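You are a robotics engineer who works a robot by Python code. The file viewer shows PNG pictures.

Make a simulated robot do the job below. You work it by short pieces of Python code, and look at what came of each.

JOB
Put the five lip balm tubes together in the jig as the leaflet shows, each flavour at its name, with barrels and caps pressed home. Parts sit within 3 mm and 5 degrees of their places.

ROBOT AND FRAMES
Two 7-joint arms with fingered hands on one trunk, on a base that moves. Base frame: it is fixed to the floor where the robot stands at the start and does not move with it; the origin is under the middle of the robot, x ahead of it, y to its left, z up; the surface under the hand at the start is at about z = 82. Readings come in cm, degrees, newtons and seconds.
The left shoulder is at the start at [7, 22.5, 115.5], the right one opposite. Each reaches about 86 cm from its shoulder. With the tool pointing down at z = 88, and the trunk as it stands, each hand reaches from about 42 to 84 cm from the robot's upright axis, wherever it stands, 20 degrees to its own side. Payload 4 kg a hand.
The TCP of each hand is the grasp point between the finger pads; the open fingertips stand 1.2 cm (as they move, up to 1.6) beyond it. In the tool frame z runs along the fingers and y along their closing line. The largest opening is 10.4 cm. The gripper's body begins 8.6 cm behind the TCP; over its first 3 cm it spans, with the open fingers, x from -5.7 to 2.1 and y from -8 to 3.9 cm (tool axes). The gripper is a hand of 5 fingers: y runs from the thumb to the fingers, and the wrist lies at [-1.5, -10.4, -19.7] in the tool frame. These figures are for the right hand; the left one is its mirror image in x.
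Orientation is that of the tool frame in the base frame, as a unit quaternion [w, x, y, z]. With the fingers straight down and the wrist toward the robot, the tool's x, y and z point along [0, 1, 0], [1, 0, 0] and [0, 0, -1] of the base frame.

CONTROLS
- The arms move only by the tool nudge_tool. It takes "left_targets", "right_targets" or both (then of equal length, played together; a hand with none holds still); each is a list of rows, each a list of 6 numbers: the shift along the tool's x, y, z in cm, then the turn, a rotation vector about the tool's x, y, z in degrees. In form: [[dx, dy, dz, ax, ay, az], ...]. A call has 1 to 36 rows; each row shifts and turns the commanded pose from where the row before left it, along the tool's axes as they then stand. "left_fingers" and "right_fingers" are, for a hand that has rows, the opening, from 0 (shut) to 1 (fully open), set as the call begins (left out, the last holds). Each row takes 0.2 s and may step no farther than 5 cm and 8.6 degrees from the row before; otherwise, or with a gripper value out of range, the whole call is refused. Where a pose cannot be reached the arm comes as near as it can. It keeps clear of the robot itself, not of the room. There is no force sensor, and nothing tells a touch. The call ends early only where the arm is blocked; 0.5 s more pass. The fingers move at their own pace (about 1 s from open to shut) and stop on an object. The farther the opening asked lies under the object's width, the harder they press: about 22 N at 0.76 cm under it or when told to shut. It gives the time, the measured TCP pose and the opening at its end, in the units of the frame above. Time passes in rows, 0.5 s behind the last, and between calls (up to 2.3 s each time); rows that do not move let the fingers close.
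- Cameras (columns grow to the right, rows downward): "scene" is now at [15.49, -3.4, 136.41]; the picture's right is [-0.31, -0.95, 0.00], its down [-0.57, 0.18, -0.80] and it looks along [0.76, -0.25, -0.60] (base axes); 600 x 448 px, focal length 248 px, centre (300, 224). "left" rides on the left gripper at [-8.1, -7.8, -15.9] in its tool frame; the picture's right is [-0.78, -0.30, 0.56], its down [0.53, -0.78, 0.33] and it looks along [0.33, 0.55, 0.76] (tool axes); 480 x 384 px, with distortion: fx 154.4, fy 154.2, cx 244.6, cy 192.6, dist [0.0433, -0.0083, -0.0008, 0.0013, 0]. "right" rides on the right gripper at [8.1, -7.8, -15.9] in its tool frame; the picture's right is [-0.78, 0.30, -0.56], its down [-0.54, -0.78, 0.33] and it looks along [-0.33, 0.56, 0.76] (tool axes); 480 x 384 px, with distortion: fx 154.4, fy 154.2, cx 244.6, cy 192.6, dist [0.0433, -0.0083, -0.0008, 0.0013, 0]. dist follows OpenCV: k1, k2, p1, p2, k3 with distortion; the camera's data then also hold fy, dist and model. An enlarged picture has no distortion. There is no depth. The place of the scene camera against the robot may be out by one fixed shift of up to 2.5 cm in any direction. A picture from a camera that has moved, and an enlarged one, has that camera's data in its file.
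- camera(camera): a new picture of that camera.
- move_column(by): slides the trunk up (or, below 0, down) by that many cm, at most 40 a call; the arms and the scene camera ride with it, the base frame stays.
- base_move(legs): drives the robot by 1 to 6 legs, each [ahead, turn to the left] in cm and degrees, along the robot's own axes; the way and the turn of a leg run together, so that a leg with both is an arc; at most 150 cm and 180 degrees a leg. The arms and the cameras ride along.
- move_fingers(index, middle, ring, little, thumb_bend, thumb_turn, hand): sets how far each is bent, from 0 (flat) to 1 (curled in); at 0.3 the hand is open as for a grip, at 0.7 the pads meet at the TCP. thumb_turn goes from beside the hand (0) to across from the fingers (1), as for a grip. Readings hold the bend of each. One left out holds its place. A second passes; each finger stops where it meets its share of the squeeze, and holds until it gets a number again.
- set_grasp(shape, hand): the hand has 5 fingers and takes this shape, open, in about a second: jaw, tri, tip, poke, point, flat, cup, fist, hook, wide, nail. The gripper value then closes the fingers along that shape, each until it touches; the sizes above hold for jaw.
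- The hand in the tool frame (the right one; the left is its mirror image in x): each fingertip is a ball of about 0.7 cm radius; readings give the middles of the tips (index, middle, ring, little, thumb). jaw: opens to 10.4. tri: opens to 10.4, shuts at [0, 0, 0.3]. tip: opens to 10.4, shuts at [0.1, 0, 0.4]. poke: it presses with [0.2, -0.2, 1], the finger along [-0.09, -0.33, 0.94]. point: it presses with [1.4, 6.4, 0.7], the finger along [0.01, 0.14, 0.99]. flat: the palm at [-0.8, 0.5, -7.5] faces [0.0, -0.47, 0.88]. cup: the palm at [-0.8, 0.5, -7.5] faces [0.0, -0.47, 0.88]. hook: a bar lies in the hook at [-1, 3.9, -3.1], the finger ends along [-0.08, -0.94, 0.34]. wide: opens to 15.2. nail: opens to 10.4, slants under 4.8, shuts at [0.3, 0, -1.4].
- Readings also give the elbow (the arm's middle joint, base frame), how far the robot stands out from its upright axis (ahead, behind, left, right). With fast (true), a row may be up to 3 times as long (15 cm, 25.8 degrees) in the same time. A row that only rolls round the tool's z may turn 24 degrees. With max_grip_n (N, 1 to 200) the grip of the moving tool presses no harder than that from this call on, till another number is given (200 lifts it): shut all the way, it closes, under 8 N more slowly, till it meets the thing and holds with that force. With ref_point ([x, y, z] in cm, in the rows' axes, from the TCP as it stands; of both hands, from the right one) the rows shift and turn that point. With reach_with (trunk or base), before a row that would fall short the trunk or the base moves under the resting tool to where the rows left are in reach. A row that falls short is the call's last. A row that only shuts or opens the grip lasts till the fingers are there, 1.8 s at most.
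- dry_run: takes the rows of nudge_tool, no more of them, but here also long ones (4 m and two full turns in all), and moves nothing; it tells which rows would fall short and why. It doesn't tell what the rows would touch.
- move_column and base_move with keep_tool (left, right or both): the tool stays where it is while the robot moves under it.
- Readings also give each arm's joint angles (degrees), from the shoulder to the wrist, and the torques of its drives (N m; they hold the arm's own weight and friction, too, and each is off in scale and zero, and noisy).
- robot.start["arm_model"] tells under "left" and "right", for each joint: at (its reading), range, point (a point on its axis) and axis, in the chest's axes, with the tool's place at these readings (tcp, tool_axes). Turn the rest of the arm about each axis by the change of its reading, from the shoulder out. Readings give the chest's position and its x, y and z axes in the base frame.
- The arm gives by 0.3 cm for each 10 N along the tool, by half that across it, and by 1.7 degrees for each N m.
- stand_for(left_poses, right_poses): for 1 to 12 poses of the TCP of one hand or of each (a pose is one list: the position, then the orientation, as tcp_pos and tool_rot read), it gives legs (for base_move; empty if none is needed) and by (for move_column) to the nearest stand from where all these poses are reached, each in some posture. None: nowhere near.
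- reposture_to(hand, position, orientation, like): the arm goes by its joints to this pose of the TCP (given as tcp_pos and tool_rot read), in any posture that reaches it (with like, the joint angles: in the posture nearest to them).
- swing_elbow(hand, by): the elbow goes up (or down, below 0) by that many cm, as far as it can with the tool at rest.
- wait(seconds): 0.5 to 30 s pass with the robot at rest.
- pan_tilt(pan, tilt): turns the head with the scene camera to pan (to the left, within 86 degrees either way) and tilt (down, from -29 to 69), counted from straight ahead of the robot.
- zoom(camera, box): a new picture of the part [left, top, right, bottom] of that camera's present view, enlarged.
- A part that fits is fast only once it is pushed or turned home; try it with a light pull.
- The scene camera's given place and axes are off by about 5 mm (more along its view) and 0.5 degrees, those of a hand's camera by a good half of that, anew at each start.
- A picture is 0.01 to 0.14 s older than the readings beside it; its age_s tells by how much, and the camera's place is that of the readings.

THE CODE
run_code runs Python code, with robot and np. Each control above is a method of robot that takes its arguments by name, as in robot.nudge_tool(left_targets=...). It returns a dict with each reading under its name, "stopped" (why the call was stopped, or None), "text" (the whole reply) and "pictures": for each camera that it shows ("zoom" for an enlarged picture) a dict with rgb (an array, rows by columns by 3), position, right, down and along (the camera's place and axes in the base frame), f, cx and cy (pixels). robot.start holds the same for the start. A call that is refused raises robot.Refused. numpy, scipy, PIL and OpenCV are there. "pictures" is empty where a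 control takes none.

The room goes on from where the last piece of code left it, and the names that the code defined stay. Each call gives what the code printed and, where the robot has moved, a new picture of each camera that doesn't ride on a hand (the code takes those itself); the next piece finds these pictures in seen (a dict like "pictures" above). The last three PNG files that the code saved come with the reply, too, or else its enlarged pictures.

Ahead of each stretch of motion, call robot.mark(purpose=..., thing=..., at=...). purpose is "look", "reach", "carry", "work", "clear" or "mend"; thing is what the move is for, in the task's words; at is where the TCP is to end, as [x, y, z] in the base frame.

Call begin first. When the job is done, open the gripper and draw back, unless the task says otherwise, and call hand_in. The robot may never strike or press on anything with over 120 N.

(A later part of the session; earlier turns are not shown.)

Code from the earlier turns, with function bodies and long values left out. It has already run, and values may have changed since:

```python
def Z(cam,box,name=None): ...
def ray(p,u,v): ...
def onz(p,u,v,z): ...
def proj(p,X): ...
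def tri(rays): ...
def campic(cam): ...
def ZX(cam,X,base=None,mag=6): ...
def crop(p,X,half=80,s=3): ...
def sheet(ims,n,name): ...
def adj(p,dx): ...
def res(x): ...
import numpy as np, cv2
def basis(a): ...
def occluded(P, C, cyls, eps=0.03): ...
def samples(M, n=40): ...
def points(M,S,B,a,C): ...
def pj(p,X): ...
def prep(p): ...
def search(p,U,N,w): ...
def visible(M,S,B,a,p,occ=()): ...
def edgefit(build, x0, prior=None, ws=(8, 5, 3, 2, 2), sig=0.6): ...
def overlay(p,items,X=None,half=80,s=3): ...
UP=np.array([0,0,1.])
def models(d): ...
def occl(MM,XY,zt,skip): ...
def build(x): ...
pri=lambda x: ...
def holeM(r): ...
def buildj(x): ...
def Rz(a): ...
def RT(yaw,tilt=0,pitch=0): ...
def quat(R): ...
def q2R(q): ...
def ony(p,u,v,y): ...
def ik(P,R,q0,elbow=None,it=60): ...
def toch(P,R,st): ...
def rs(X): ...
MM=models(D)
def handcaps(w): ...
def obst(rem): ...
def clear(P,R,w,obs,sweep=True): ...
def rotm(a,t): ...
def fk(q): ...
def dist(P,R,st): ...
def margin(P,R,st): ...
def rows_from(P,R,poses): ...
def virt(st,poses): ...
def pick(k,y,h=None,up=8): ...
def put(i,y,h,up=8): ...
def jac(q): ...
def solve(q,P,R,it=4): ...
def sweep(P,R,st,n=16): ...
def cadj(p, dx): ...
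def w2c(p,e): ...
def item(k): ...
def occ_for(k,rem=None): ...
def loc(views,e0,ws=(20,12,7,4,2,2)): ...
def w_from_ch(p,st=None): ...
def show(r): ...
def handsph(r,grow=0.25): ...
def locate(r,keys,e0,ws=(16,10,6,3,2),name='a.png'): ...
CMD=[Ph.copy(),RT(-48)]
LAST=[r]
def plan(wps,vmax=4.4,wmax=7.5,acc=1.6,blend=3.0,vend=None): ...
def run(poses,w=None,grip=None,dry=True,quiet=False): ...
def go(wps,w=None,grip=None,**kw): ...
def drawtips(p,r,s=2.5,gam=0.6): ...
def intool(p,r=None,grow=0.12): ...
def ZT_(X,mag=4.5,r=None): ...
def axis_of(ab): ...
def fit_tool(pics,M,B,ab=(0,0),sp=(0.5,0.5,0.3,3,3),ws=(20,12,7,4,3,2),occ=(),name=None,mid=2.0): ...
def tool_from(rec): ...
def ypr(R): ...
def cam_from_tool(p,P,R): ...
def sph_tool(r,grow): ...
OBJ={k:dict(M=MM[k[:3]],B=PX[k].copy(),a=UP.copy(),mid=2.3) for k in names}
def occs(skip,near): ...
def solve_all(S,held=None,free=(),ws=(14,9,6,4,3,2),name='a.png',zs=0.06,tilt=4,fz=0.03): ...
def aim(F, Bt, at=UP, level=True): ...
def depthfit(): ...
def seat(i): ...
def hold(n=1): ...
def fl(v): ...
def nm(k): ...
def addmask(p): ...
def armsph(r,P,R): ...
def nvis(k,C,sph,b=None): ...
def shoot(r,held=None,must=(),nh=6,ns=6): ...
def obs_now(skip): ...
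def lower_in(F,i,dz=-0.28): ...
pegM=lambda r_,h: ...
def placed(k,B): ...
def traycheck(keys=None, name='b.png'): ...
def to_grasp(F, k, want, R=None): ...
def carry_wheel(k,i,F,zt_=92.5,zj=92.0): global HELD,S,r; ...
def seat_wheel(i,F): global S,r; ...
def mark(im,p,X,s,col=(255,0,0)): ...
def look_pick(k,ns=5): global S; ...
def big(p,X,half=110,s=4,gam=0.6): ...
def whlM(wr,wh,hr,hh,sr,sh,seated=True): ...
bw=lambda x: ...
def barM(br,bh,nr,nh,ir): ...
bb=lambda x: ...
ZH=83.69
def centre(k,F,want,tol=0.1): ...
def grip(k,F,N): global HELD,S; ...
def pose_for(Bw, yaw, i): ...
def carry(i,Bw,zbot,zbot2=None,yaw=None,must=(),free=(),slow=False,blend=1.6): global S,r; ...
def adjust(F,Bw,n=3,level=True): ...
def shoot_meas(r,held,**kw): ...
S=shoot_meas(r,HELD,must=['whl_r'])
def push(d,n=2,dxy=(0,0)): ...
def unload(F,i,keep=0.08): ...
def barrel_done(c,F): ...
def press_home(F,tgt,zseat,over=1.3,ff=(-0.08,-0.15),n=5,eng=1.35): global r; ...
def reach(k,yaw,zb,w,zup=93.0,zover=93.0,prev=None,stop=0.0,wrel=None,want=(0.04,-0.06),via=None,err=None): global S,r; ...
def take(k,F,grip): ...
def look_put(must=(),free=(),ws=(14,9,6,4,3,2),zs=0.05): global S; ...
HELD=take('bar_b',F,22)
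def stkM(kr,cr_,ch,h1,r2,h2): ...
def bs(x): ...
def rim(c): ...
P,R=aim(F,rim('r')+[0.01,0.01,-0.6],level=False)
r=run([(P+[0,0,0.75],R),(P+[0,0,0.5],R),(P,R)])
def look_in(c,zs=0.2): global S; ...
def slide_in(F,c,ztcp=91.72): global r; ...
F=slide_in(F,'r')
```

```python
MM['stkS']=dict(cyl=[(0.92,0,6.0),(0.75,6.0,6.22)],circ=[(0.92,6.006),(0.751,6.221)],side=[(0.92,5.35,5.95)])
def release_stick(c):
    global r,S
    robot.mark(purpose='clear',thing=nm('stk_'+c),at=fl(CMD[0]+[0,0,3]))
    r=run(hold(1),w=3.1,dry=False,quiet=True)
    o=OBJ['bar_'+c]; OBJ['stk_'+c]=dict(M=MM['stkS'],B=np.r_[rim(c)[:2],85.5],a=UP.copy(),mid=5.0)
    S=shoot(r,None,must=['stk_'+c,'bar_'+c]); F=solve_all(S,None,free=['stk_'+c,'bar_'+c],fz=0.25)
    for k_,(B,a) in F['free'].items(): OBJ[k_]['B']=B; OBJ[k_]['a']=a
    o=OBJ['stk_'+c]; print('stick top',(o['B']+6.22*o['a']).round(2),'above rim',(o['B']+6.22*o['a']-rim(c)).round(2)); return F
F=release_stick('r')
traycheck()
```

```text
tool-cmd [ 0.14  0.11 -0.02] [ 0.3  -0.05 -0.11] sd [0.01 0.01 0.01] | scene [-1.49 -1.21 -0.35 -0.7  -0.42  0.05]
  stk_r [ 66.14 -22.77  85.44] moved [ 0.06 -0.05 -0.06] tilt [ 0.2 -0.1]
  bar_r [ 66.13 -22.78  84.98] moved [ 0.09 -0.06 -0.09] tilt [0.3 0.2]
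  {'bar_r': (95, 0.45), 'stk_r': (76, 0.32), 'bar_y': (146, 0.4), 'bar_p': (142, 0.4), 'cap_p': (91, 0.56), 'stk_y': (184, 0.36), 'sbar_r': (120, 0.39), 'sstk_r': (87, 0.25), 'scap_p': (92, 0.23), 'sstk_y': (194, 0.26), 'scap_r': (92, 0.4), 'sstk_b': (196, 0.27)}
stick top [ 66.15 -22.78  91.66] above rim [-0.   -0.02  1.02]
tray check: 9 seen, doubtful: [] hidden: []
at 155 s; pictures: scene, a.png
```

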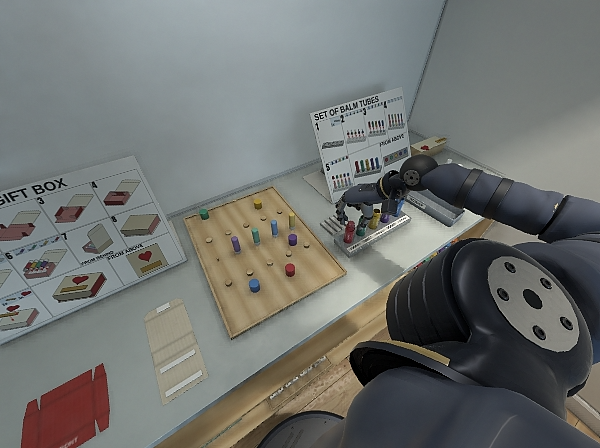

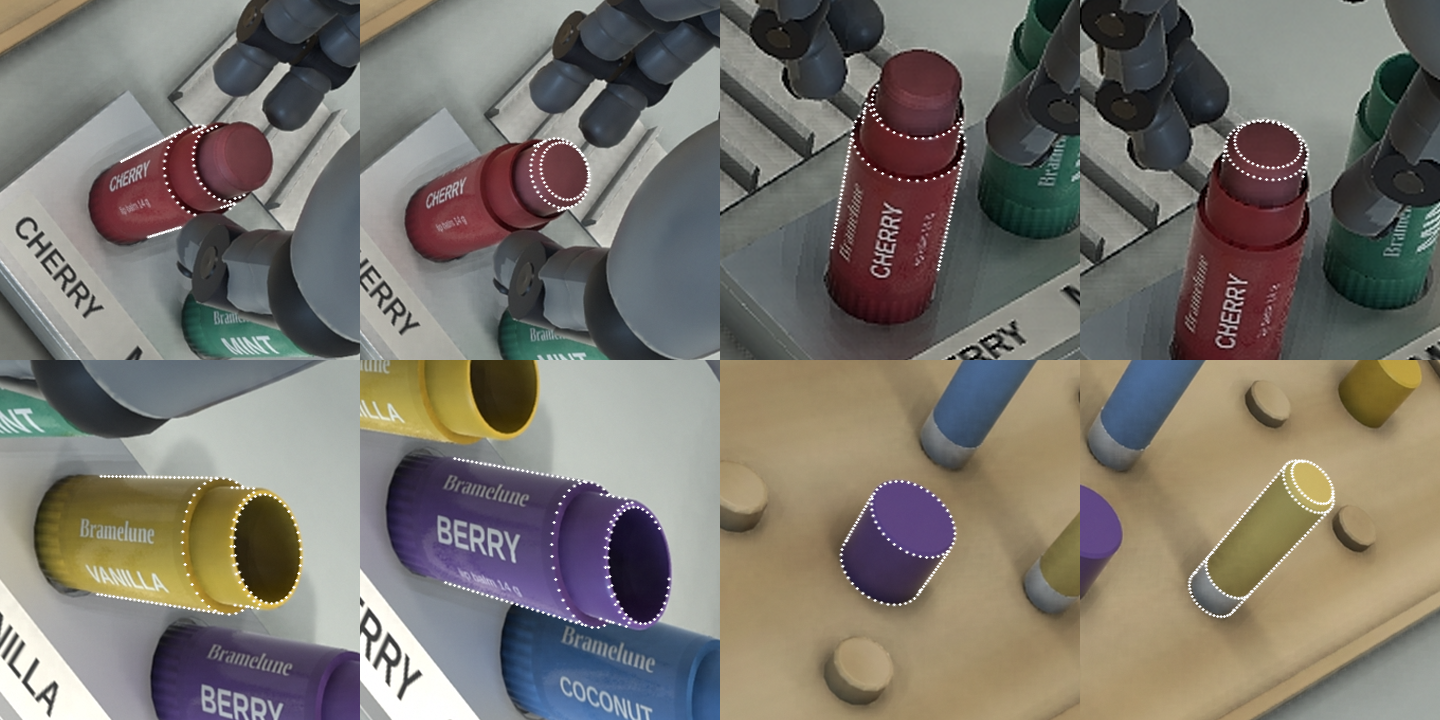

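```python
def renorm(c):
    # put a fitted tube back at its known height, along the line of sight
    for k_,z in (('bar_'+c,ZH+1.376),('stk_'+c,ZH+1.83)):
        o=OBJ[k_]; dz=z-o['B'][2]; o['B']=o['B']+dz*np.array([-0.62,0.5,1.0])*(abs(dz)<0.25)
renorm('r'); print(OBJ['bar_r']['B'],OBJ['stk_r']['B'])
def reach2(k,yaw,zb,zup,zover,want,err,w=None):
    global r
    B=OBJ[k]['B']; Rg=RT(yaw); G=B-Rg@np.r_[want,zb]-np.array(err)
    robot.mark(purpose='reach',thing=nm(k),at=fl(G))
    r=go([(np.r_[CMD[0][:2],zup],CMD[1],1.2),(np.r_[G[:2],zover],Rg,1.5),(G,Rg)],w=w,acc=1.2,vend=0.45)
    return look_pick(k)
def fetch_stick(c,i,err):
    k='stk_'+c
    F=reach2(k,30,5.92,94.6,92.6,(0.04,-0.1),err)
    F=centre(k,F,[0.04,-0.1,5.92],tol=0.13)
    F=grip(k,F,6)
    print('in hand',HELD['B'].round(2),HELD['ab'].round(1))
    return F
F=fetch_stick('g',1,(0.17,0.2,0.08))
```

```text
[ 66.07837271 -22.73675292  85.066     ] [ 66.0877544  -22.73231988  85.52      ]
t 158.1 stop None pos [81.89, -1.2, 88.86] ypr [30.15 -0.4   0.23] w 2.92 q [98.2, 75.3, -122.4, 107.8, 63.6, -31.8, 32.5] chest 120.81
   tips [[0.84, 2.27, 0.34], [-0.8, 2.21, 0.38], [-2.51, -0.73, -5.61], [-3.6, -0.8, -6.2], [0.01, -2.43, 0.35]] tq [9.9, -1.36, 7.44, 2.13, -0.15, 0.8, -0.14]
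   rows 12 meas-cmd [-0.18  0.19  0.19] [ 0.4  -0.23  0.16]
tool-cmd [0.05 0.26 0.11] [ 0.43 -0.3   0.12] sd [0.01 0.   0.01] | scene [-1.62 -1.19 -0.43 -0.68 -0.31 -0.03]
  stk_g [82.18 -1.22 82.82] moved [ 0.05 -0.01 -0.01] tilt [-0.5  0.1]
  {'stk_g': (183, 0.46), 'stk_b': (122, 0.35), 'stk_p': (191, 0.57), 'cap_p': (91, 0.64), 'stk_y': (182, 0.52), 'cap_r': (85, 0.83), 'sstk_g': (142, 0.41), 'sstk_b': (163, 0.2), 'sstk_p': (193, 0.23), 'scap_p': (91, 0.32), 'sstk_y': (193, 0.21)}
part in tool [-0.13 -0.04  5.95]
tool-cmd [0.09 0.22 0.12] [ 0.41 -0.39  0.15] sd [0.01 0.   0.01] | scene [-1.61 -1.11 -0.49 -0.61 -0.31 -0.  ]
  stk_g [82.17 -1.24 82.83] moved [-0.01 -0.02 -0.01] tilt [-0.5  0.3]
  {'stk_g': (186, 0.4), 'stk_b': (125, 0.32), 'stk_p': (190, 0.64), 'cap_p': (91, 0.6), 'stk_y': (178, 0.44), 'cap_r': (88, 0.77)}
part in tool [ 0.09 -0.13  5.93]
t 160.3 stop None pos [82.25, -1.32, 88.76] ypr [30.15 -0.4   0.23] w 1.06 q [98.2, 75.3, -122.4, 107.4, 64.1, -31.7, 31.9] chest 120.81
   tips [[0.9, 1.19, 0.41], [-0.84, 1.18, 0.4], [-2.36, -0.72, -6.15], [-3.55, -0.76, -6.78], [-0.01, -1.33, 0.31]] tq [9.65, -1.47, 7.46, 2.07, -0.11, 0.77, -0.16]
   rows 2 meas-cmd [0.05 0.19 0.11] [ 0.4  -0.23  0.16]
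tool-cmd [0.11 0.22 0.12] [ 0.45 -0.26  0.1 ] sd [0.01 0.   0.01] | scene [-1.63 -1.21 -0.43 -0.7  -0.3  -0.04]
held in tool [ 0.09 -0.15  5.9 ] [0.5 1.3] sd [0.02 0.02 0.04 0.18 0.21] world [82.17 -1.25 82.86] tilt [0.6 0.7]
  {'stk_b': (138, 0.47), 'stk_p': (196, 0.42), 'cap_p': (91, 0.55), 'stk_y': (173, 0.43), 'cap_r': (81, 1.09), 'cap_b': (89, 0.8), 'HELD': (122, 0.4), 'sstk_b': (163, 0.23), 'sstk_p': (197, 0.22), 'scap_p': (92, 0.29), 'sstk_y': (193, 0.27), 'sHELD': (114, 0.41)}
in hand [ 0.09 -0.15  5.9 ] [0.5 1.3]
at 160 s; pictures: scene, a.png
```

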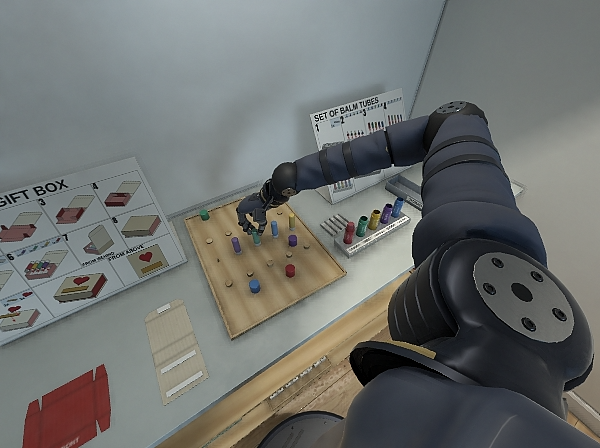

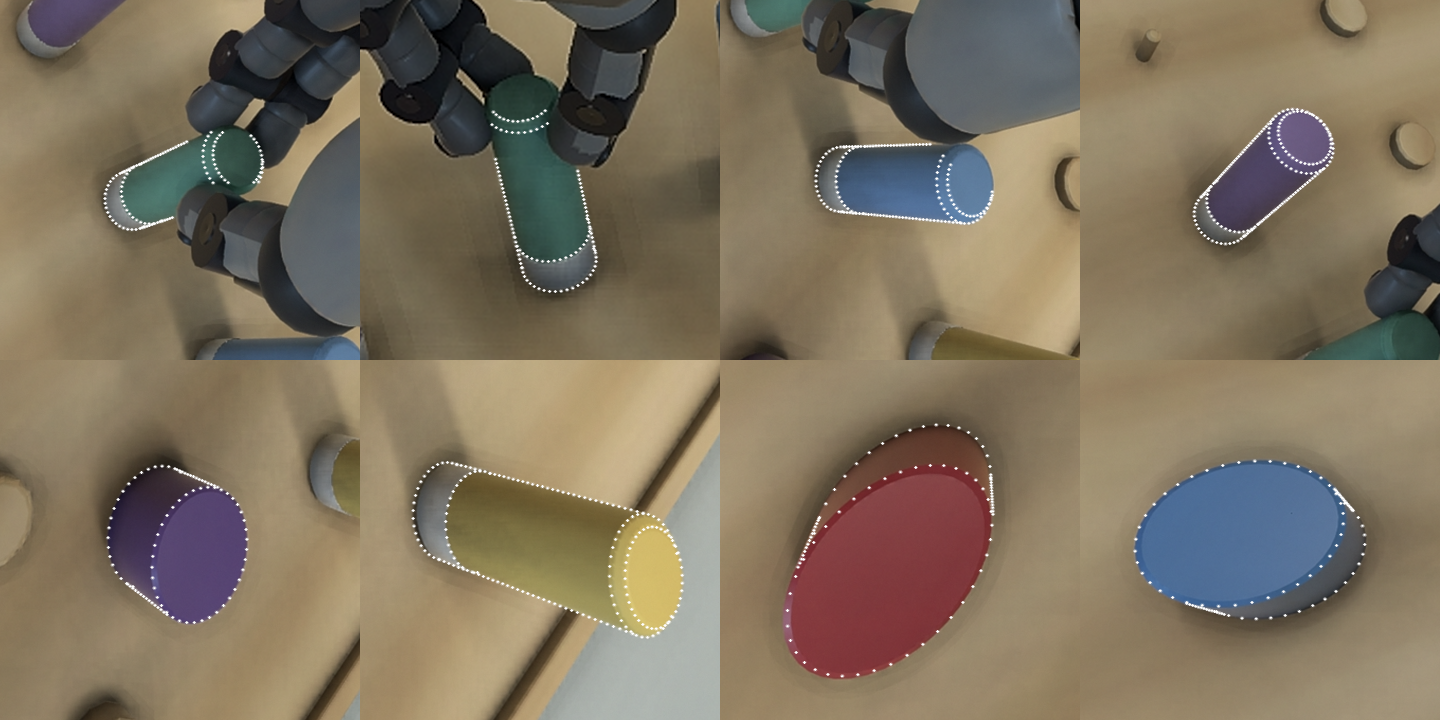

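```python
def bring_stick(c,i):
    global r
    prev='rgypb'[i-1]
    HELD['ab']=0.5*(HELD['ab']+np.array([-0.2,1.4])); HELD['B'][2]-=0.04
    F=carry(i,rim(c)+[0,0,0.65],91.8,93.6,must=['bar_'+c,'bar_'+prev],free=['bar_'+c,'bar_'+prev],blend=1.3)
    off=F['B']-rim(c); print('off rim',off.round(2))
    if np.hypot(*off[:2])>0.1 or np.degrees(np.hypot(*(F['a']-OBJ['bar_'+c]['a'])[:2]))>1.5:
        assert off[2]>0.15 and np.hypot(*off[:2])<0.7
        r=run(adjust(F,rim(c)+[0,0,0.27],n=2))
        F=look_put(must=['bar_'+c,'bar_'+prev],free=['bar_'+c],ws=(8,5,3,2))
        print('off rim',(F['B']-rim(c)).round(2))
    return F
def enter_stick(F,c):
    global r
    P,R=aim(F,rim(c)+[0,0,-0.6],level=False); h=CMD[0][2]-P[2]
    r=run([(P+[0,0,h-0.12],R),(P+[0,0,0.55*h],R),(P,R)])
    return look_in(c)
F=bring_stick('g',1)
```

```text
t 163.4 stop None pos [65.73, -27.81, 97.21] ypr [20.2  -1.46  0.32] w 1.12 q [113.4, 129.2, -104.7, 111.5, 93.1, -63.2, -24.4] chest 120.41
   tips [[0.9, 1.19, 0.41], [-0.91, 1.13, 0.39], [-2.43, -0.44, -6.65], [-3.73, -0.64, -6.89], [-0.08, -1.49, 0.32]] tq [-1.61, -5.57, 7.74, 3.12, 0.29, 0.9, -0.11]
   rows 14 meas-cmd [-0.    0.22  0.02] [ 0.19 -0.03  0.21]
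tool-cmd [0.17 0.21 0.02] [ 0.32 -0.08  0.14] sd [0.01 0.01 0.02] | scene [-1.59 -1.22 -0.66 -0.69 -0.35  0.16]
held in tool [ 0.09 -0.26  5.81] [0.3 2.1] sd [0.02 0.01 0.03 0.18 0.17] world [ 65.76 -27.73  91.4 ] tilt [0.6 0.1]
  bar_g [ 65.87 -27.86  85.07] moved [-0.03  0.02  0.  ] tilt [ 0.3 -0.1]
  bar_r [ 66.05 -22.71  85.06] moved [-0.03  0.02 -0.01] tilt [ 0.3 -0. ]
  {'bar_g': (126, 0.28), 'bar_r': (129, 0.25), 'bar_y': (147, 0.55), 'stk_r': (82, 0.99), 'bar_p': (144, 0.5), 'bar_b': (143, 0.4), 'HELD': (129, 0.42), 'sbar_g': (132, 0.39), 'sbar_r': (134, 0.47), 'sbar_y': (152, 0.35), 'sstk_r': (86, 0.3), 'sbar_p': (151, 0.23), 'sbar_b': (135, 0.44), 'sHELD': (140, 0.28)}
off [-0.1   0.13  6.33]
off rim [-0.13  0.14  0.67]
t 164.1 stop None pos [65.72, -28.14, 96.88] ypr [20.2  -2.28  0.33] w 1.12 q [113.7, 129.8, -105.3, 111.2, 93.3, -62.3, -25.5] chest 120.41
   tips [[0.9, 1.19, 0.41], [-0.91, 1.13, 0.39], [-2.43, -0.44, -6.65], [-3.73, -0.64, -6.89], [-0.08, -1.49, 0.32]] tq [-1.65, -5.14, 6.91, 3.65, 0.5, 0.92, -0.17]
   rows 2 meas-cmd [-0.09  0.04  0.09] [ 0.36 -0.23  0.21]
tool-cmd [0.11 0.15 0.11] [ 0.25 -0.19  0.12] sd [0.01 0.01 0.01] | scene [-1.58 -1.24 -0.68 -0.71 -0.36  0.17]
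held in tool [ 0.11 -0.26  5.8 ] [0.3 2. ] sd [0.02 0.01 0.03 0.18 0.18] world [ 65.83 -27.92  91.1 ] tilt [-0.2 -0.1]
  bar_g [ 65.86 -27.86  85.07] moved [-0.01  0.   -0.  ] tilt [ 0.5 -0.1]
  {'bar_g': (120, 0.25), 'bar_r': (126, 0.23), 'bar_y': (149, 0.59), 'stk_r': (80, 1.02), 'bar_p': (145, 0.46), 'bar_b': (144, 0.4), 'HELD': (127, 0.39), 'sbar_g': (134, 0.36), 'sbar_r': (134, 0.39), 'sbar_y': (152, 0.31), 'sstk_r': (87, 0.36), 'sbar_p': (151, 0.22), 'sbar_b': (134, 0.42), 'sHELD': (141, 0.3)}
off [-0.03 -0.06  6.03]
off rim [-0.07 -0.05  0.37]
at 164 s; pictures: scene, a.png
```

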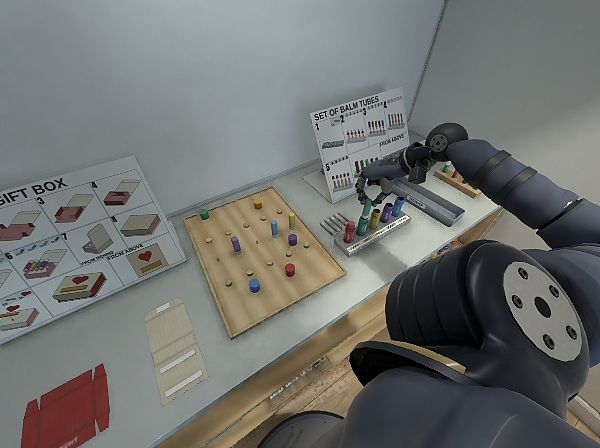

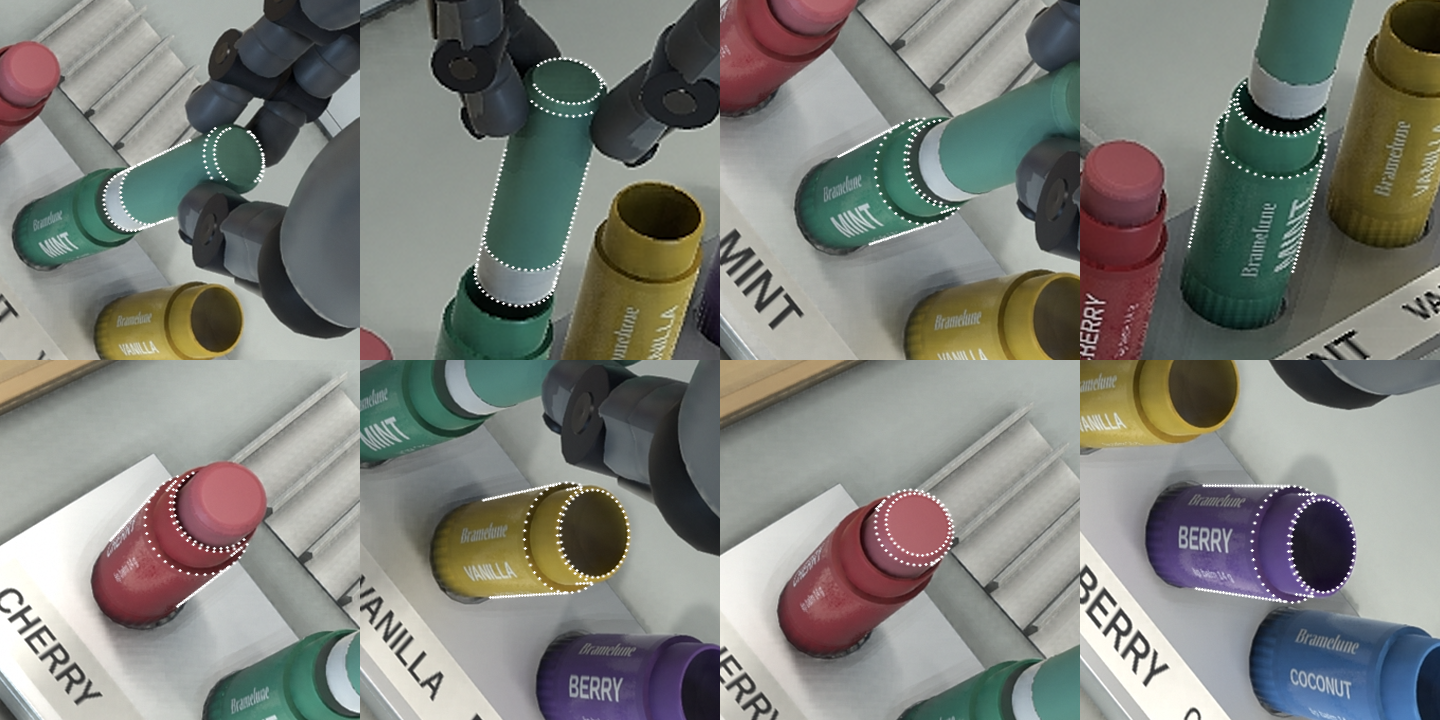

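```python
def finish_stick(F,c):
    z0=HELD['B'][2]
    F=enter_stick(F,c)
    ok=(F['B']-rim(c))[2]<-0.3 and abs(HELD['B'][2]-z0)<0.15
    print('entered',ok)
    if not ok: return F,False
    F=slide_in(F,c)
    if F['B'][2]>86.3: print('NOT DOWN'); return F,False
    F=release_stick(c); renorm(c); traycheck()
    return F,True
F,ok=finish_stick(F,'g')
```

```text
t 165.1 stop None pos [65.96, -28.19, 95.77] ypr [20.2  -2.28  0.33] w 1.12 q [113.7, 129.8, -107.1, 110.7, 93.0, -60.7, -26.2] chest 120.41
   tips [[0.9, 1.19, 0.41], [-0.91, 1.13, 0.39], [-2.43, -0.44, -6.65], [-3.73, -0.64, -6.89], [-0.08, -1.49, 0.32]] tq [-1.02, -5.97, 7.18, 3.03, 0.46, 0.91, -0.23]
   rows 3 meas-cmd [ 0.08 -0.06 -0.05] [ 0.36 -0.23  0.21]
tool-cmd [0.11 0.04 0.06] [ 0.31 -0.14  0.08] sd [0.01 0.01 0.01] | scene [-1.57 -1.21 -0.66 -0.68 -0.37  0.18]
held in tool [ 0.15 -0.27  5.83] [-0.2  2.2] sd [0.02 0.02 0.03 0.23 0.23] world [ 65.88 -27.95  90.04] tilt [ 0.2 -0.5]
  bar_g [ 65.84 -27.85  85.07] moved [-0.02  0.01  0.  ] tilt [ 0.7 -0.4]
  {'bar_g': (121, 0.25), 'bar_y': (147, 0.55), 'stk_r': (88, 0.87), 'bar_r': (125, 0.26), 'bar_p': (144, 0.5), 'bar_b': (142, 0.4), 'HELD': (97, 0.37), 'sbar_g': (128, 0.31), 'sbar_y': (143, 0.33), 'sstk_r': (87, 0.32), 'sbar_r': (134, 0.42), 'sbar_p': (151, 0.24), 'sbar_b': (134, 0.44), 'sHELD': (110, 0.16)}
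off rim [-0.03 -0.05 -0.68]
entered True
t 166.5 stop None pos [66.09, -28.07, 91.78] ypr [20.2  -2.28  0.33] w 1.08 q [115.2, 130.4, -114.7, 108.9, 91.1, -55.1, -28.7] chest 120.62
   tips [[0.77, 1.01, 0.46], [-0.91, 1.13, 0.39], [-2.43, -0.44, -6.65], [-3.73, -0.64, -6.89], [-0.08, -1.49, 0.32]] tq [-1.13, -5.04, 7.07, 3.37, 0.43, 0.77, -0.15]
   rows 6 meas-cmd [0.21 0.06 0.12] [ 0.36 -0.23  0.21]
tool-cmd [0.2 0.1 0.1] [ 0.28 -0.1   0.11] sd [0.01 0.01 0.01] | scene [-1.67 -1.25 -0.49 -0.73 -0.27  0.09]
held in tool [ 0.11 -0.24  5.86] [-0.2  1.5] sd [0.13 0.17 0.05 1.16 1.62] world [ 66.02 -27.9   85.9 ] tilt [-0.4 -0.7]
  bar_g [ 65.91 -27.91  85.07] moved [ 0.05 -0.05  0.01] tilt [ 1.3 -0.3]
  {'bar_g': (78, 0.33), 'bar_y': (73, 0.35), 'stk_r': (84, 0.88), 'bar_r': (129, 0.27), 'bar_p': (143, 0.38), 'bar_b': (133, 0.34), 'HELD': (34, 0.4), 'sbar_g': (92, 0.28), 'sstk_r': (83, 0.32), 'sbar_r': (134, 0.39), 'sbar_p': (75, 0.28), 'scap_p': (92, 0.33), 'sstk_y': (194, 0.23), 'sHELD': (43, 0.28)}
off rim [-0.03  0.03 -4.83]
tool-cmd [0.19 0.09 0.1 ] [ 0.23 -0.08  0.08] sd [0.01 0.01 0.01] | scene [-1.6  -1.2  -0.49 -0.69 -0.32  0.07]
  stk_g [ 65.91 -27.86  85.48] moved [ 0.    0.02 -0.02] tilt [0.1 0.1]
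  bar_g [ 65.88 -27.9   85.05] moved [ 0.02 -0.04 -0.02] tilt [ 0.4 -0.1]
  {'stk_g': (79, 0.35), 'bar_g': (101, 0.26), 'stk_r': (83, 0.79), 'bar_r': (128, 0.27), 'bar_p': (140, 0.45), 'bar_b': (136, 0.35), 'sstk_g': (84, 0.21), 'sbar_g': (123, 0.29), 'sstk_r': (86, 0.34), 'sbar_r': (134, 0.34), 'scap_p': (92, 0.33), 'sstk_y': (195, 0.29)}
stick top [ 65.92 -27.85  91.7 ] above rim [-0.    0.06  0.99]
tray check: 8 seen, doubtful: [] hidden: []
at 168 s; pictures: scene, a.png
```

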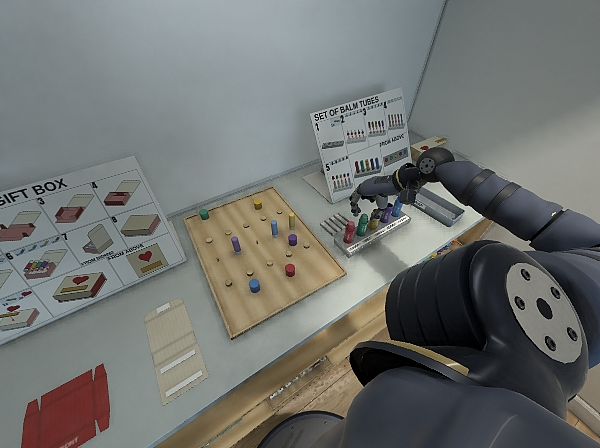

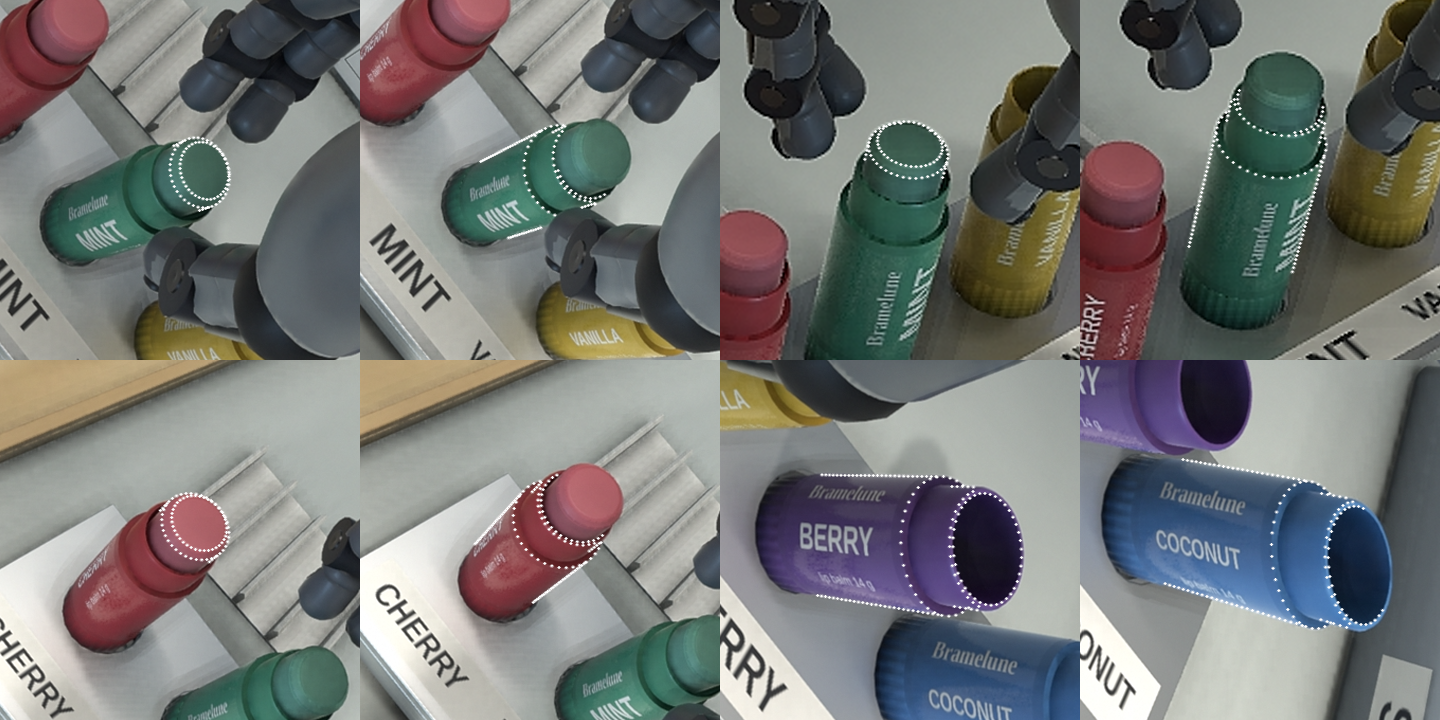

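```python
F=fetch_stick('y',2,(0.12,0.2,0.1))
assert abs(HELD['ab']).max()<3 and abs(HELD['B'][:2]).max()<0.45
F=bring_stick('y',2)
```

```text
t 170.4 stop None pos [80.93, -13.13, 88.66] ypr [29.9  -0.1   0.06] w 2.93 q [111.1, 89.3, -132.9, 100.6, 89.7, -31.7, -5.4] chest 120.56
   tips [[0.85, 2.26, 0.38], [-0.93, 2.33, 0.38], [-2.5, -0.62, -5.63], [-3.64, -0.79, -6.2], [0.02, -2.45, 0.38]] tq [6.89, -4.7, 7.35, 1.93, 0.2, 0.89, -0.09]
   rows 10 meas-cmd [0.01 0.21 0.01] [ 0.1  -0.06 -0.1 ]
tool-cmd [0.26 0.19 0.04] [ 0.17 -0.17  0.02] sd [0.01 0.   0.01] | scene [-1.51 -1.09 -0.32 -0.61 -0.4  -0.  ]
  stk_y [ 81.   -13.2   82.84] moved [ 0.06 -0.04  0.01] tilt [-0.5  0.4]
  {'stk_y': (169, 0.38), 'cap_p': (90, 0.54), 'stk_b': (184, 0.36), 'cap_y': (48, 0.54), 'cap_r': (91, 0.53), 'stk_p': (178, 0.36), 'sstk_y': (190, 0.38), 'scap_p': (92, 0.29), 'sstk_b': (191, 0.29), 'scap_y': (92, 0.29), 'scap_r': (92, 0.38)}
part in tool [ 0.05 -0.2   5.86]
t 172.1 stop None pos [80.92, -13.17, 88.65] ypr [29.9  -0.1   0.06] w 1.1 q [111.1, 89.4, -132.8, 100.6, 89.6, -31.7, -5.4] chest 120.56
   tips [[0.91, 1.2, 0.35], [-0.79, 1.2, 0.35], [-2.49, -0.65, -6.17], [-3.63, -0.8, -6.74], [0.05, -1.51, 0.28]] tq [6.73, -5.03, 7.54, 1.9, 0.2, 0.85, -0.15]
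   rows 2 meas-cmd [-0.    0.17 -0.  ] [ 0.1  -0.06 -0.1 ]
tool-cmd [0.26 0.16 0.05] [ 0.1  -0.1  -0.01] sd [0.01 0.   0.01] | scene [-1.54 -1.08 -0.33 -0.6  -0.38 -0.02]
held in tool [ 0.03 -0.11  5.8 ] [0.9 0.8] sd [0.02 0.02 0.04 0.18 0.18] world [ 81.08 -13.2   82.9 ] tilt [0.2 1.1]
  {'cap_p': (90, 0.54), 'stk_b': (193, 0.36), 'cap_y': (51, 0.41), 'cap_r': (88, 0.49), 'stk_p': (178, 0.41), 'cap_g': (92, 0.4), 'HELD': (120, 0.5), 'scap_p': (92, 0.3), 'sstk_b': (196, 0.28), 'scap_y': (92, 0.35), 'scap_r': (92, 0.38), 'sHELD': (136, 0.4)}
in hand [ 0.03 -0.11  5.8 ] [0.9 0.8]
t 175.2 stop None pos [65.12, -33.07, 97.1] ypr [19.95 -1.11  0.22] w 1.1 q [112.4, 128.5, -102.8, 101.8, 98.1, -65.1, -34.2] chest 120.55
   tips [[0.91, 1.2, 0.35], [-0.79, 1.2, 0.35], [-2.47, -0.51, -6.47], [-3.7, -0.6, -6.99], [0.04, -1.46, 0.33]] tq [-1.11, -5.91, 7.23, 2.64, 0.44, 0.87, -0.17]
   rows 13 meas-cmd [-0.23 -0.03  0.01] [-0.13 -0.03 -0.05]
tool-cmd [-0.11  0.03  0.05] [-0.1  -0.13 -0.06] sd [0.01 0.01 0.01] | scene [-1.61 -1.24 -0.69 -0.7  -0.35  0.18]
held in tool [ 0.06 -0.12  5.74] [0.9 0.7] sd [0.02 0.01 0.03 0.18 0.18] world [ 65.21 -32.94  91.39] tilt [-0.7  0.5]
  bar_y [ 65.46 -32.77  85.07] moved [-0.01  0.02  0.  ] tilt [ 0.7 -0.1]
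  bar_g [ 65.84 -27.9   85.06] moved [-0.02 -0.01 -0.  ] tilt [ 1.  -0.1]
  {'bar_y': (114, 0.19), 'bar_g': (113, 0.31), 'bar_p': (142, 0.42), 'stk_g': (86, 0.76), 'bar_b': (143, 0.32), 'stk_r': (83, 0.68), 'HELD': (137, 0.45), 'sbar_y': (137, 0.28), 'sbar_g': (111, 0.44), 'sbar_p': (151, 0.24), 'sstk_g': (81, 0.24), 'sbar_b': (136, 0.35), 'sstk_r': (88, 0.27), 'sHELD': (143, 0.27)}
off [-0.25 -0.17  6.33]
off rim [-0.33 -0.16  0.67]
t 176.0 stop None pos [65.63, -32.79, 96.68] ypr [20.04 -0.74  0.94] w 1.18 q [113.4, 127.3, -103.9, 100.9, 97.9, -65.7, -33.4] chest 120.52
   tips [[0.91, 1.2, 0.35], [-0.83, 1.22, 0.39], [-2.47, -0.43, -6.58], [-3.68, -0.58, -7.18], [0.04, -1.46, 0.33]] tq [-1.62, -5.89, 7.45, 2.83, 0.54, 0.85, -0.19]
   rows 2 meas-cmd [-0.11  0.14 -0.01] [-0.06 -0.11  0.05]
tool-cmd [0.01 0.15 0.11] [-0.03  0.01 -0.07] sd [0.01 0.01 0.01] | scene [-1.63 -1.21 -0.62 -0.68 -0.32  0.17]
held in tool [ 0.13 -0.31  5.73] [-0.2  3.1] sd [0.02 0.01 0.03 0.18 0.18] world [ 65.45 -32.64  91.07] tilt [ 2.7 -0.3]
  bar_y [ 65.47 -32.77  85.07] moved [ 0.01 -0.    0.  ] tilt [ 0.6 -0.1]
  {'bar_y': (123, 0.21), 'bar_g': (111, 0.33), 'bar_p': (142, 0.42), 'stk_g': (84, 0.85), 'bar_b': (143, 0.27), 'stk_r': (83, 0.74), 'HELD': (134, 0.48), 'sbar_y': (134, 0.28), 'sbar_g': (115, 0.44), 'sbar_p': (151, 0.26), 'sstk_g': (77, 0.29), 'sbar_b': (136, 0.39), 'sstk_r': (88, 0.22), 'sHELD': (145, 0.25)}
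off [-0.02  0.13  6.  ]
off rim [-0.08  0.14  0.34]
at 176 s; pictures: scene, a.png
```

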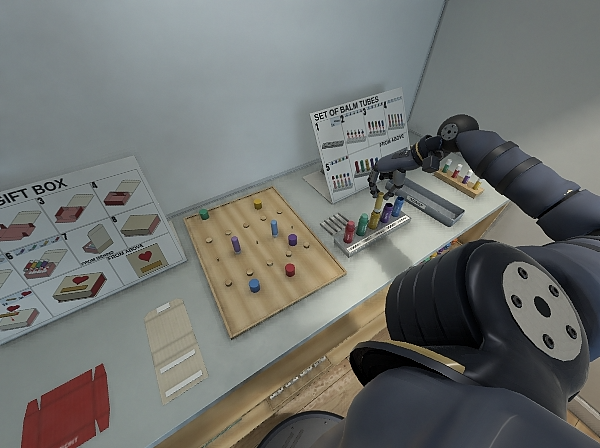

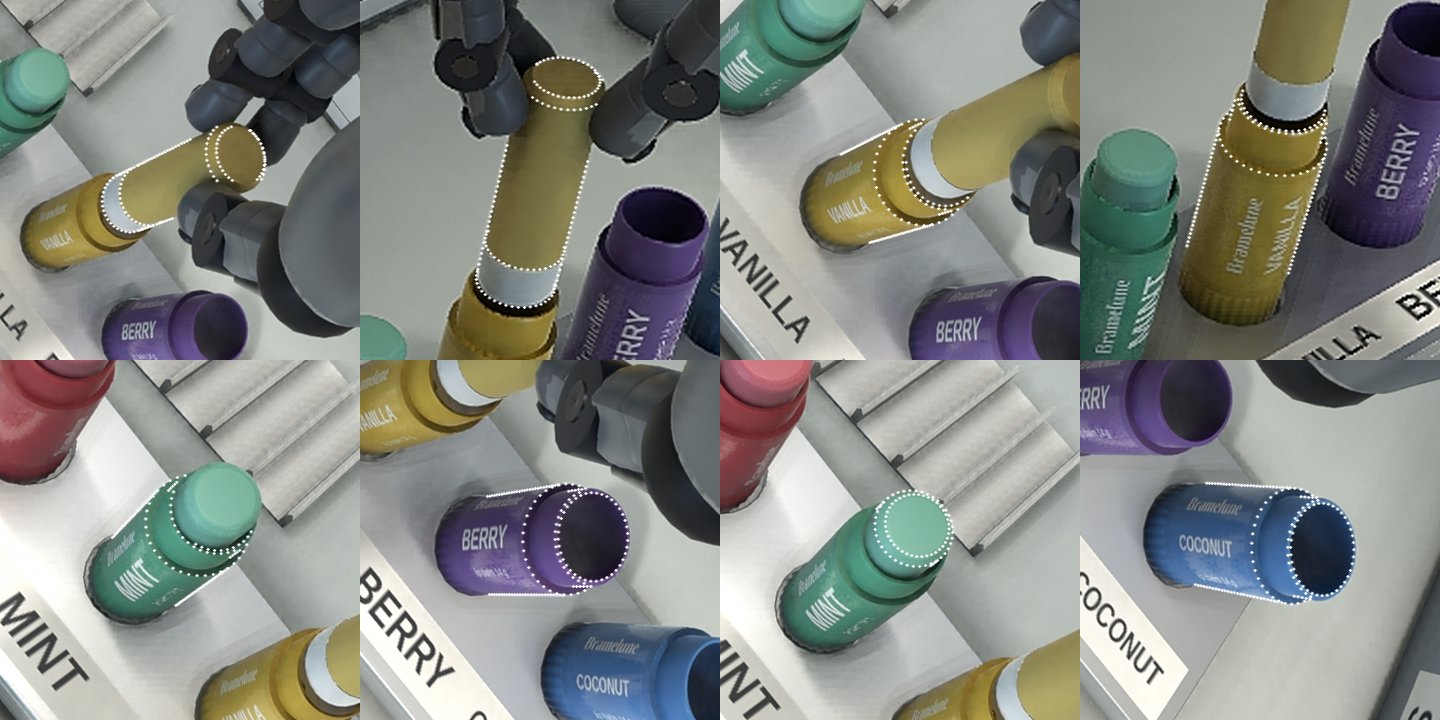

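```python
r=run(adjust(F,rim('y')+[0,0,0.38],n=3))
F=look_put(must=['bar_y','bar_g'],free=['bar_y'],ws=(10,6,4,3,2))
print('off rim',(F['B']-rim('y')).round(2))
```

```text
t 176.7 stop None pos [65.5, -32.87, 96.74] ypr [20.2  -3.21  0.  ] w 1.18 q [114.2, 129.5, -104.2, 102.0, 98.1, -63.9, -35.3] chest 120.52
   tips [[0.91, 1.2, 0.35], [-0.83, 1.22, 0.39], [-2.47, -0.43, -6.58], [-3.68, -0.58, -7.18], [0.04, -1.46, 0.33]] tq [-1.48, -5.4, 7.31, 3.17, 0.52, 0.89, -0.1]
   rows 3 meas-cmd [-0.05  0.17  0.  ] [ 0.23 -0.01  0.19]
tool-cmd [-0.02  0.23 -0.03] [ 0.15  0.05 -0.07] sd [0.01 0.01 0.01] | scene [-1.62 -1.23 -0.62 -0.69 -0.32  0.17]
held in tool [ 0.13 -0.31  5.73] [-0.2  3.2] sd [0.02 0.01 0.03 0.18 0.18] world [ 65.49 -32.69  90.97] tilt [ 0.1 -0.2]
  bar_y [ 65.47 -32.78  85.07] moved [ 0. -0.  0.] tilt [ 0.6 -0. ]
  {'bar_y': (122, 0.2), 'bar_g': (114, 0.31), 'bar_p': (145, 0.46), 'stk_g': (84, 0.78), 'bar_b': (145, 0.34), 'stk_r': (82, 0.87), 'HELD': (136, 0.47), 'sbar_y': (133, 0.28), 'sbar_g': (115, 0.41), 'sbar_p': (151, 0.24), 'sstk_g': (76, 0.29), 'sbar_b': (136, 0.39), 'sstk_r': (88, 0.28), 'sHELD': (141, 0.33)}
off [0.02 0.09 5.9 ]
off rim [-0.04  0.09  0.24]
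at 177 s; pictures: scene, a.png
```

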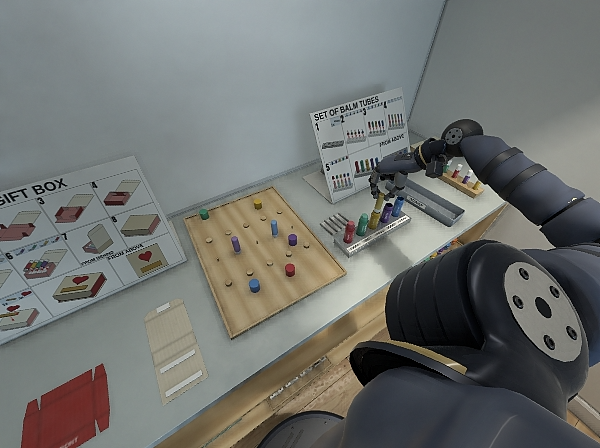

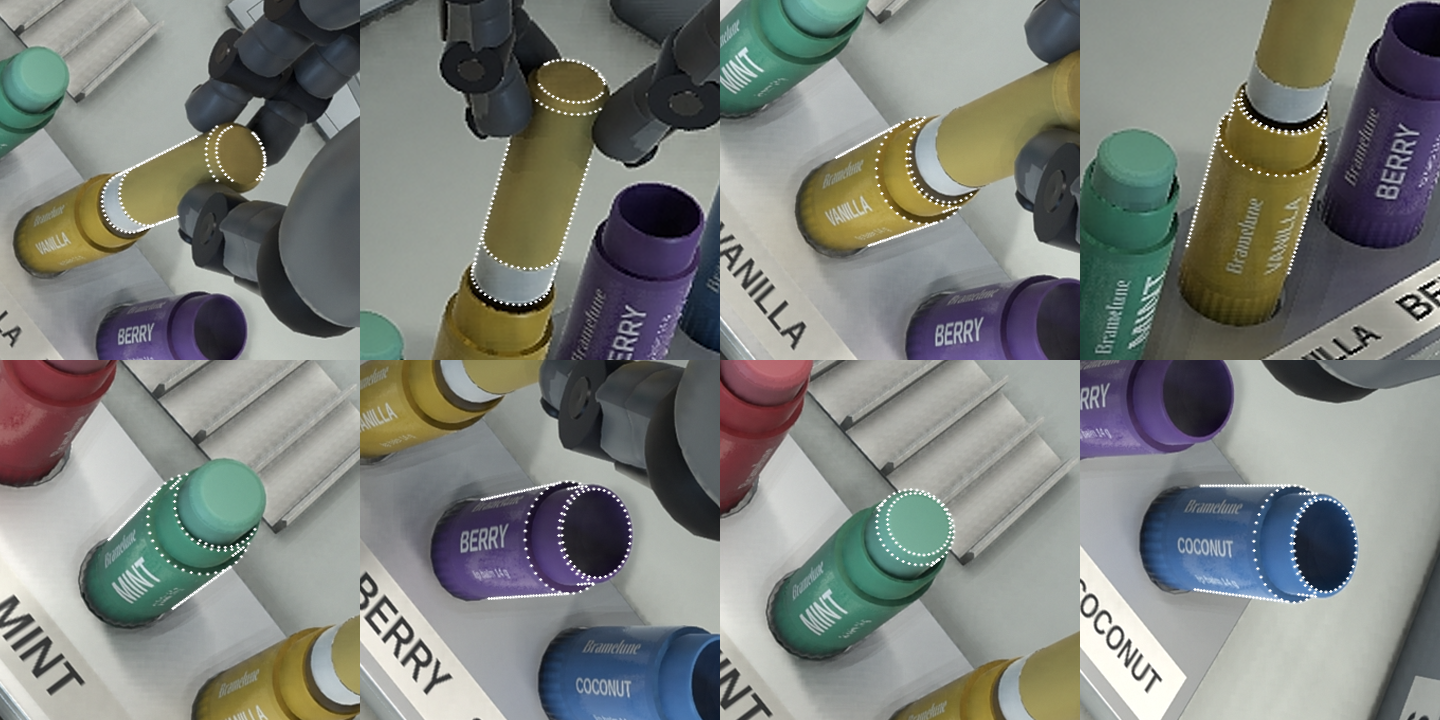

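```python
F,ok=finish_stick(F,'y')
```

```text
t 177.6 stop None pos [65.62, -33.05, 95.83] ypr [20.14 -3.15  0.1 ] w 1.18 q [114.6, 129.4, -105.5, 101.1, 98.3, -63.0, -36.3] chest 120.52
   tips [[0.91, 1.2, 0.35], [-0.83, 1.22, 0.39], [-2.47, -0.43, -6.58], [-3.68, -0.58, -7.18], [0.04, -1.46, 0.33]] tq [-1.07, -5.87, 7.61, 2.94, 0.65, 0.81, -0.2]
   rows 3 meas-cmd [ 0.03  0.08 -0.06] [0.3  0.08 0.13]
tool-cmd [0.09 0.09 0.07] [ 0.3  -0.   -0.06] sd [0.01 0.01 0.01] | scene [-1.64 -1.19 -0.58 -0.65 -0.31  0.18]
held in tool [ 0.18 -0.34  5.75] [-0.9  3.5] sd [0.02 0.02 0.03 0.23 0.22] world [ 65.6  -32.87  90.2 ] tilt [ 0.6 -0.8]
  bar_y [ 65.48 -32.81  85.07] moved [ 0.01 -0.03  0.01] tilt [ 0.7 -0.3]
  {'bar_y': (127, 0.21), 'bar_p': (145, 0.46), 'bar_g': (111, 0.3), 'stk_g': (88, 0.49), 'bar_b': (144, 0.35), 'stk_r': (83, 0.86), 'HELD': (98, 0.32), 'sbar_y': (134, 0.3), 'sbar_p': (148, 0.21), 'sbar_g': (115, 0.44), 'sstk_g': (80, 0.34), 'sbar_b': (136, 0.39), 'sstk_r': (87, 0.29), 'sHELD': (112, 0.18)}
off rim [ 0.04 -0.03 -0.53]
entered True
t 179.2 stop None pos [65.51, -33.17, 91.53] ypr [20.05 -3.12 -0.06] w 1.18 q [116.9, 130.3, -113.0, 99.2, 97.3, -58.0, -39.7] chest 120.55
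   tips [[0.91, 1.2, 0.35], [-0.83, 1.22, 0.39], [-2.47, -0.43, -6.58], [-3.68, -0.58, -7.18], [0.04, -1.46, 0.33]] tq [-1.81, -6.12, 7.45, 3.47, 0.52, 0.71, -0.13]
   rows 6 meas-cmd [-0.08 -0.04 -0.12] [0.14 0.06 0.03]
tool-cmd [0.08 0.03 0.  ] [ 0.35  0.01 -0.05] sd [0.01 0.01 0.01] | scene [-1.62 -1.13 -0.47 -0.64 -0.3   0.07]
held in tool [ 0.13 -0.32  5.78] [-0.5  3.5] sd [0.12 0.15 0.04 1.04 1.36] world [ 65.63 -32.97  85.87] tilt [ 0.5 -0.5]
  bar_y [ 65.52 -32.91  85.08] moved [ 0.05 -0.13  0.01] tilt [ 1.2 -0.6]
  {'bar_y': (90, 0.18), 'bar_p': (79, 0.53), 'bar_g': (119, 0.21), 'stk_g': (86, 0.61), 'bar_b': (143, 0.39), 'stk_r': (87, 0.53), 'HELD': (43, 0.38), 'sbar_y': (97, 0.36), 'sbar_g': (114, 0.38), 'sstk_g': (79, 0.29), 'sstk_r': (88, 0.24), 'sbar_r': (134, 0.48), 'scap_p': (92, 0.28), 'sHELD': (48, 0.31)}
off rim [-0.   -0.   -4.87]
tool-cmd [0.08 0.06 0.03] [ 0.28 -0.16 -0.15] sd [0.01 0.01 0.01] | scene [-1.63 -1.17 -0.52 -0.68 -0.3   0.03]
  stk_y [ 65.53 -32.9   85.51] moved [-0.   -0.12  0.01] tilt [0.1 0.1]
  bar_y [ 65.47 -32.86  85.09] moved [-0.01 -0.09  0.03] tilt [ 0.6 -0.2]
  {'stk_y': (79, 0.32), 'bar_y': (93, 0.13), 'bar_g': (120, 0.21), 'stk_g': (86, 0.51), 'bar_b': (142, 0.33), 'stk_r': (87, 0.51), 'sstk_y': (82, 0.25), 'sbar_y': (119, 0.21), 'sbar_g': (114, 0.48), 'sstk_g': (78, 0.26), 'sstk_r': (88, 0.31), 'sbar_r': (134, 0.52)}
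stick top [ 65.53 -32.9   91.73] above rim [ 0.01 -0.02  0.98]
tray check: 7 seen, doubtful: [] hidden: []
at 181 s; pictures: scene, a.png
```

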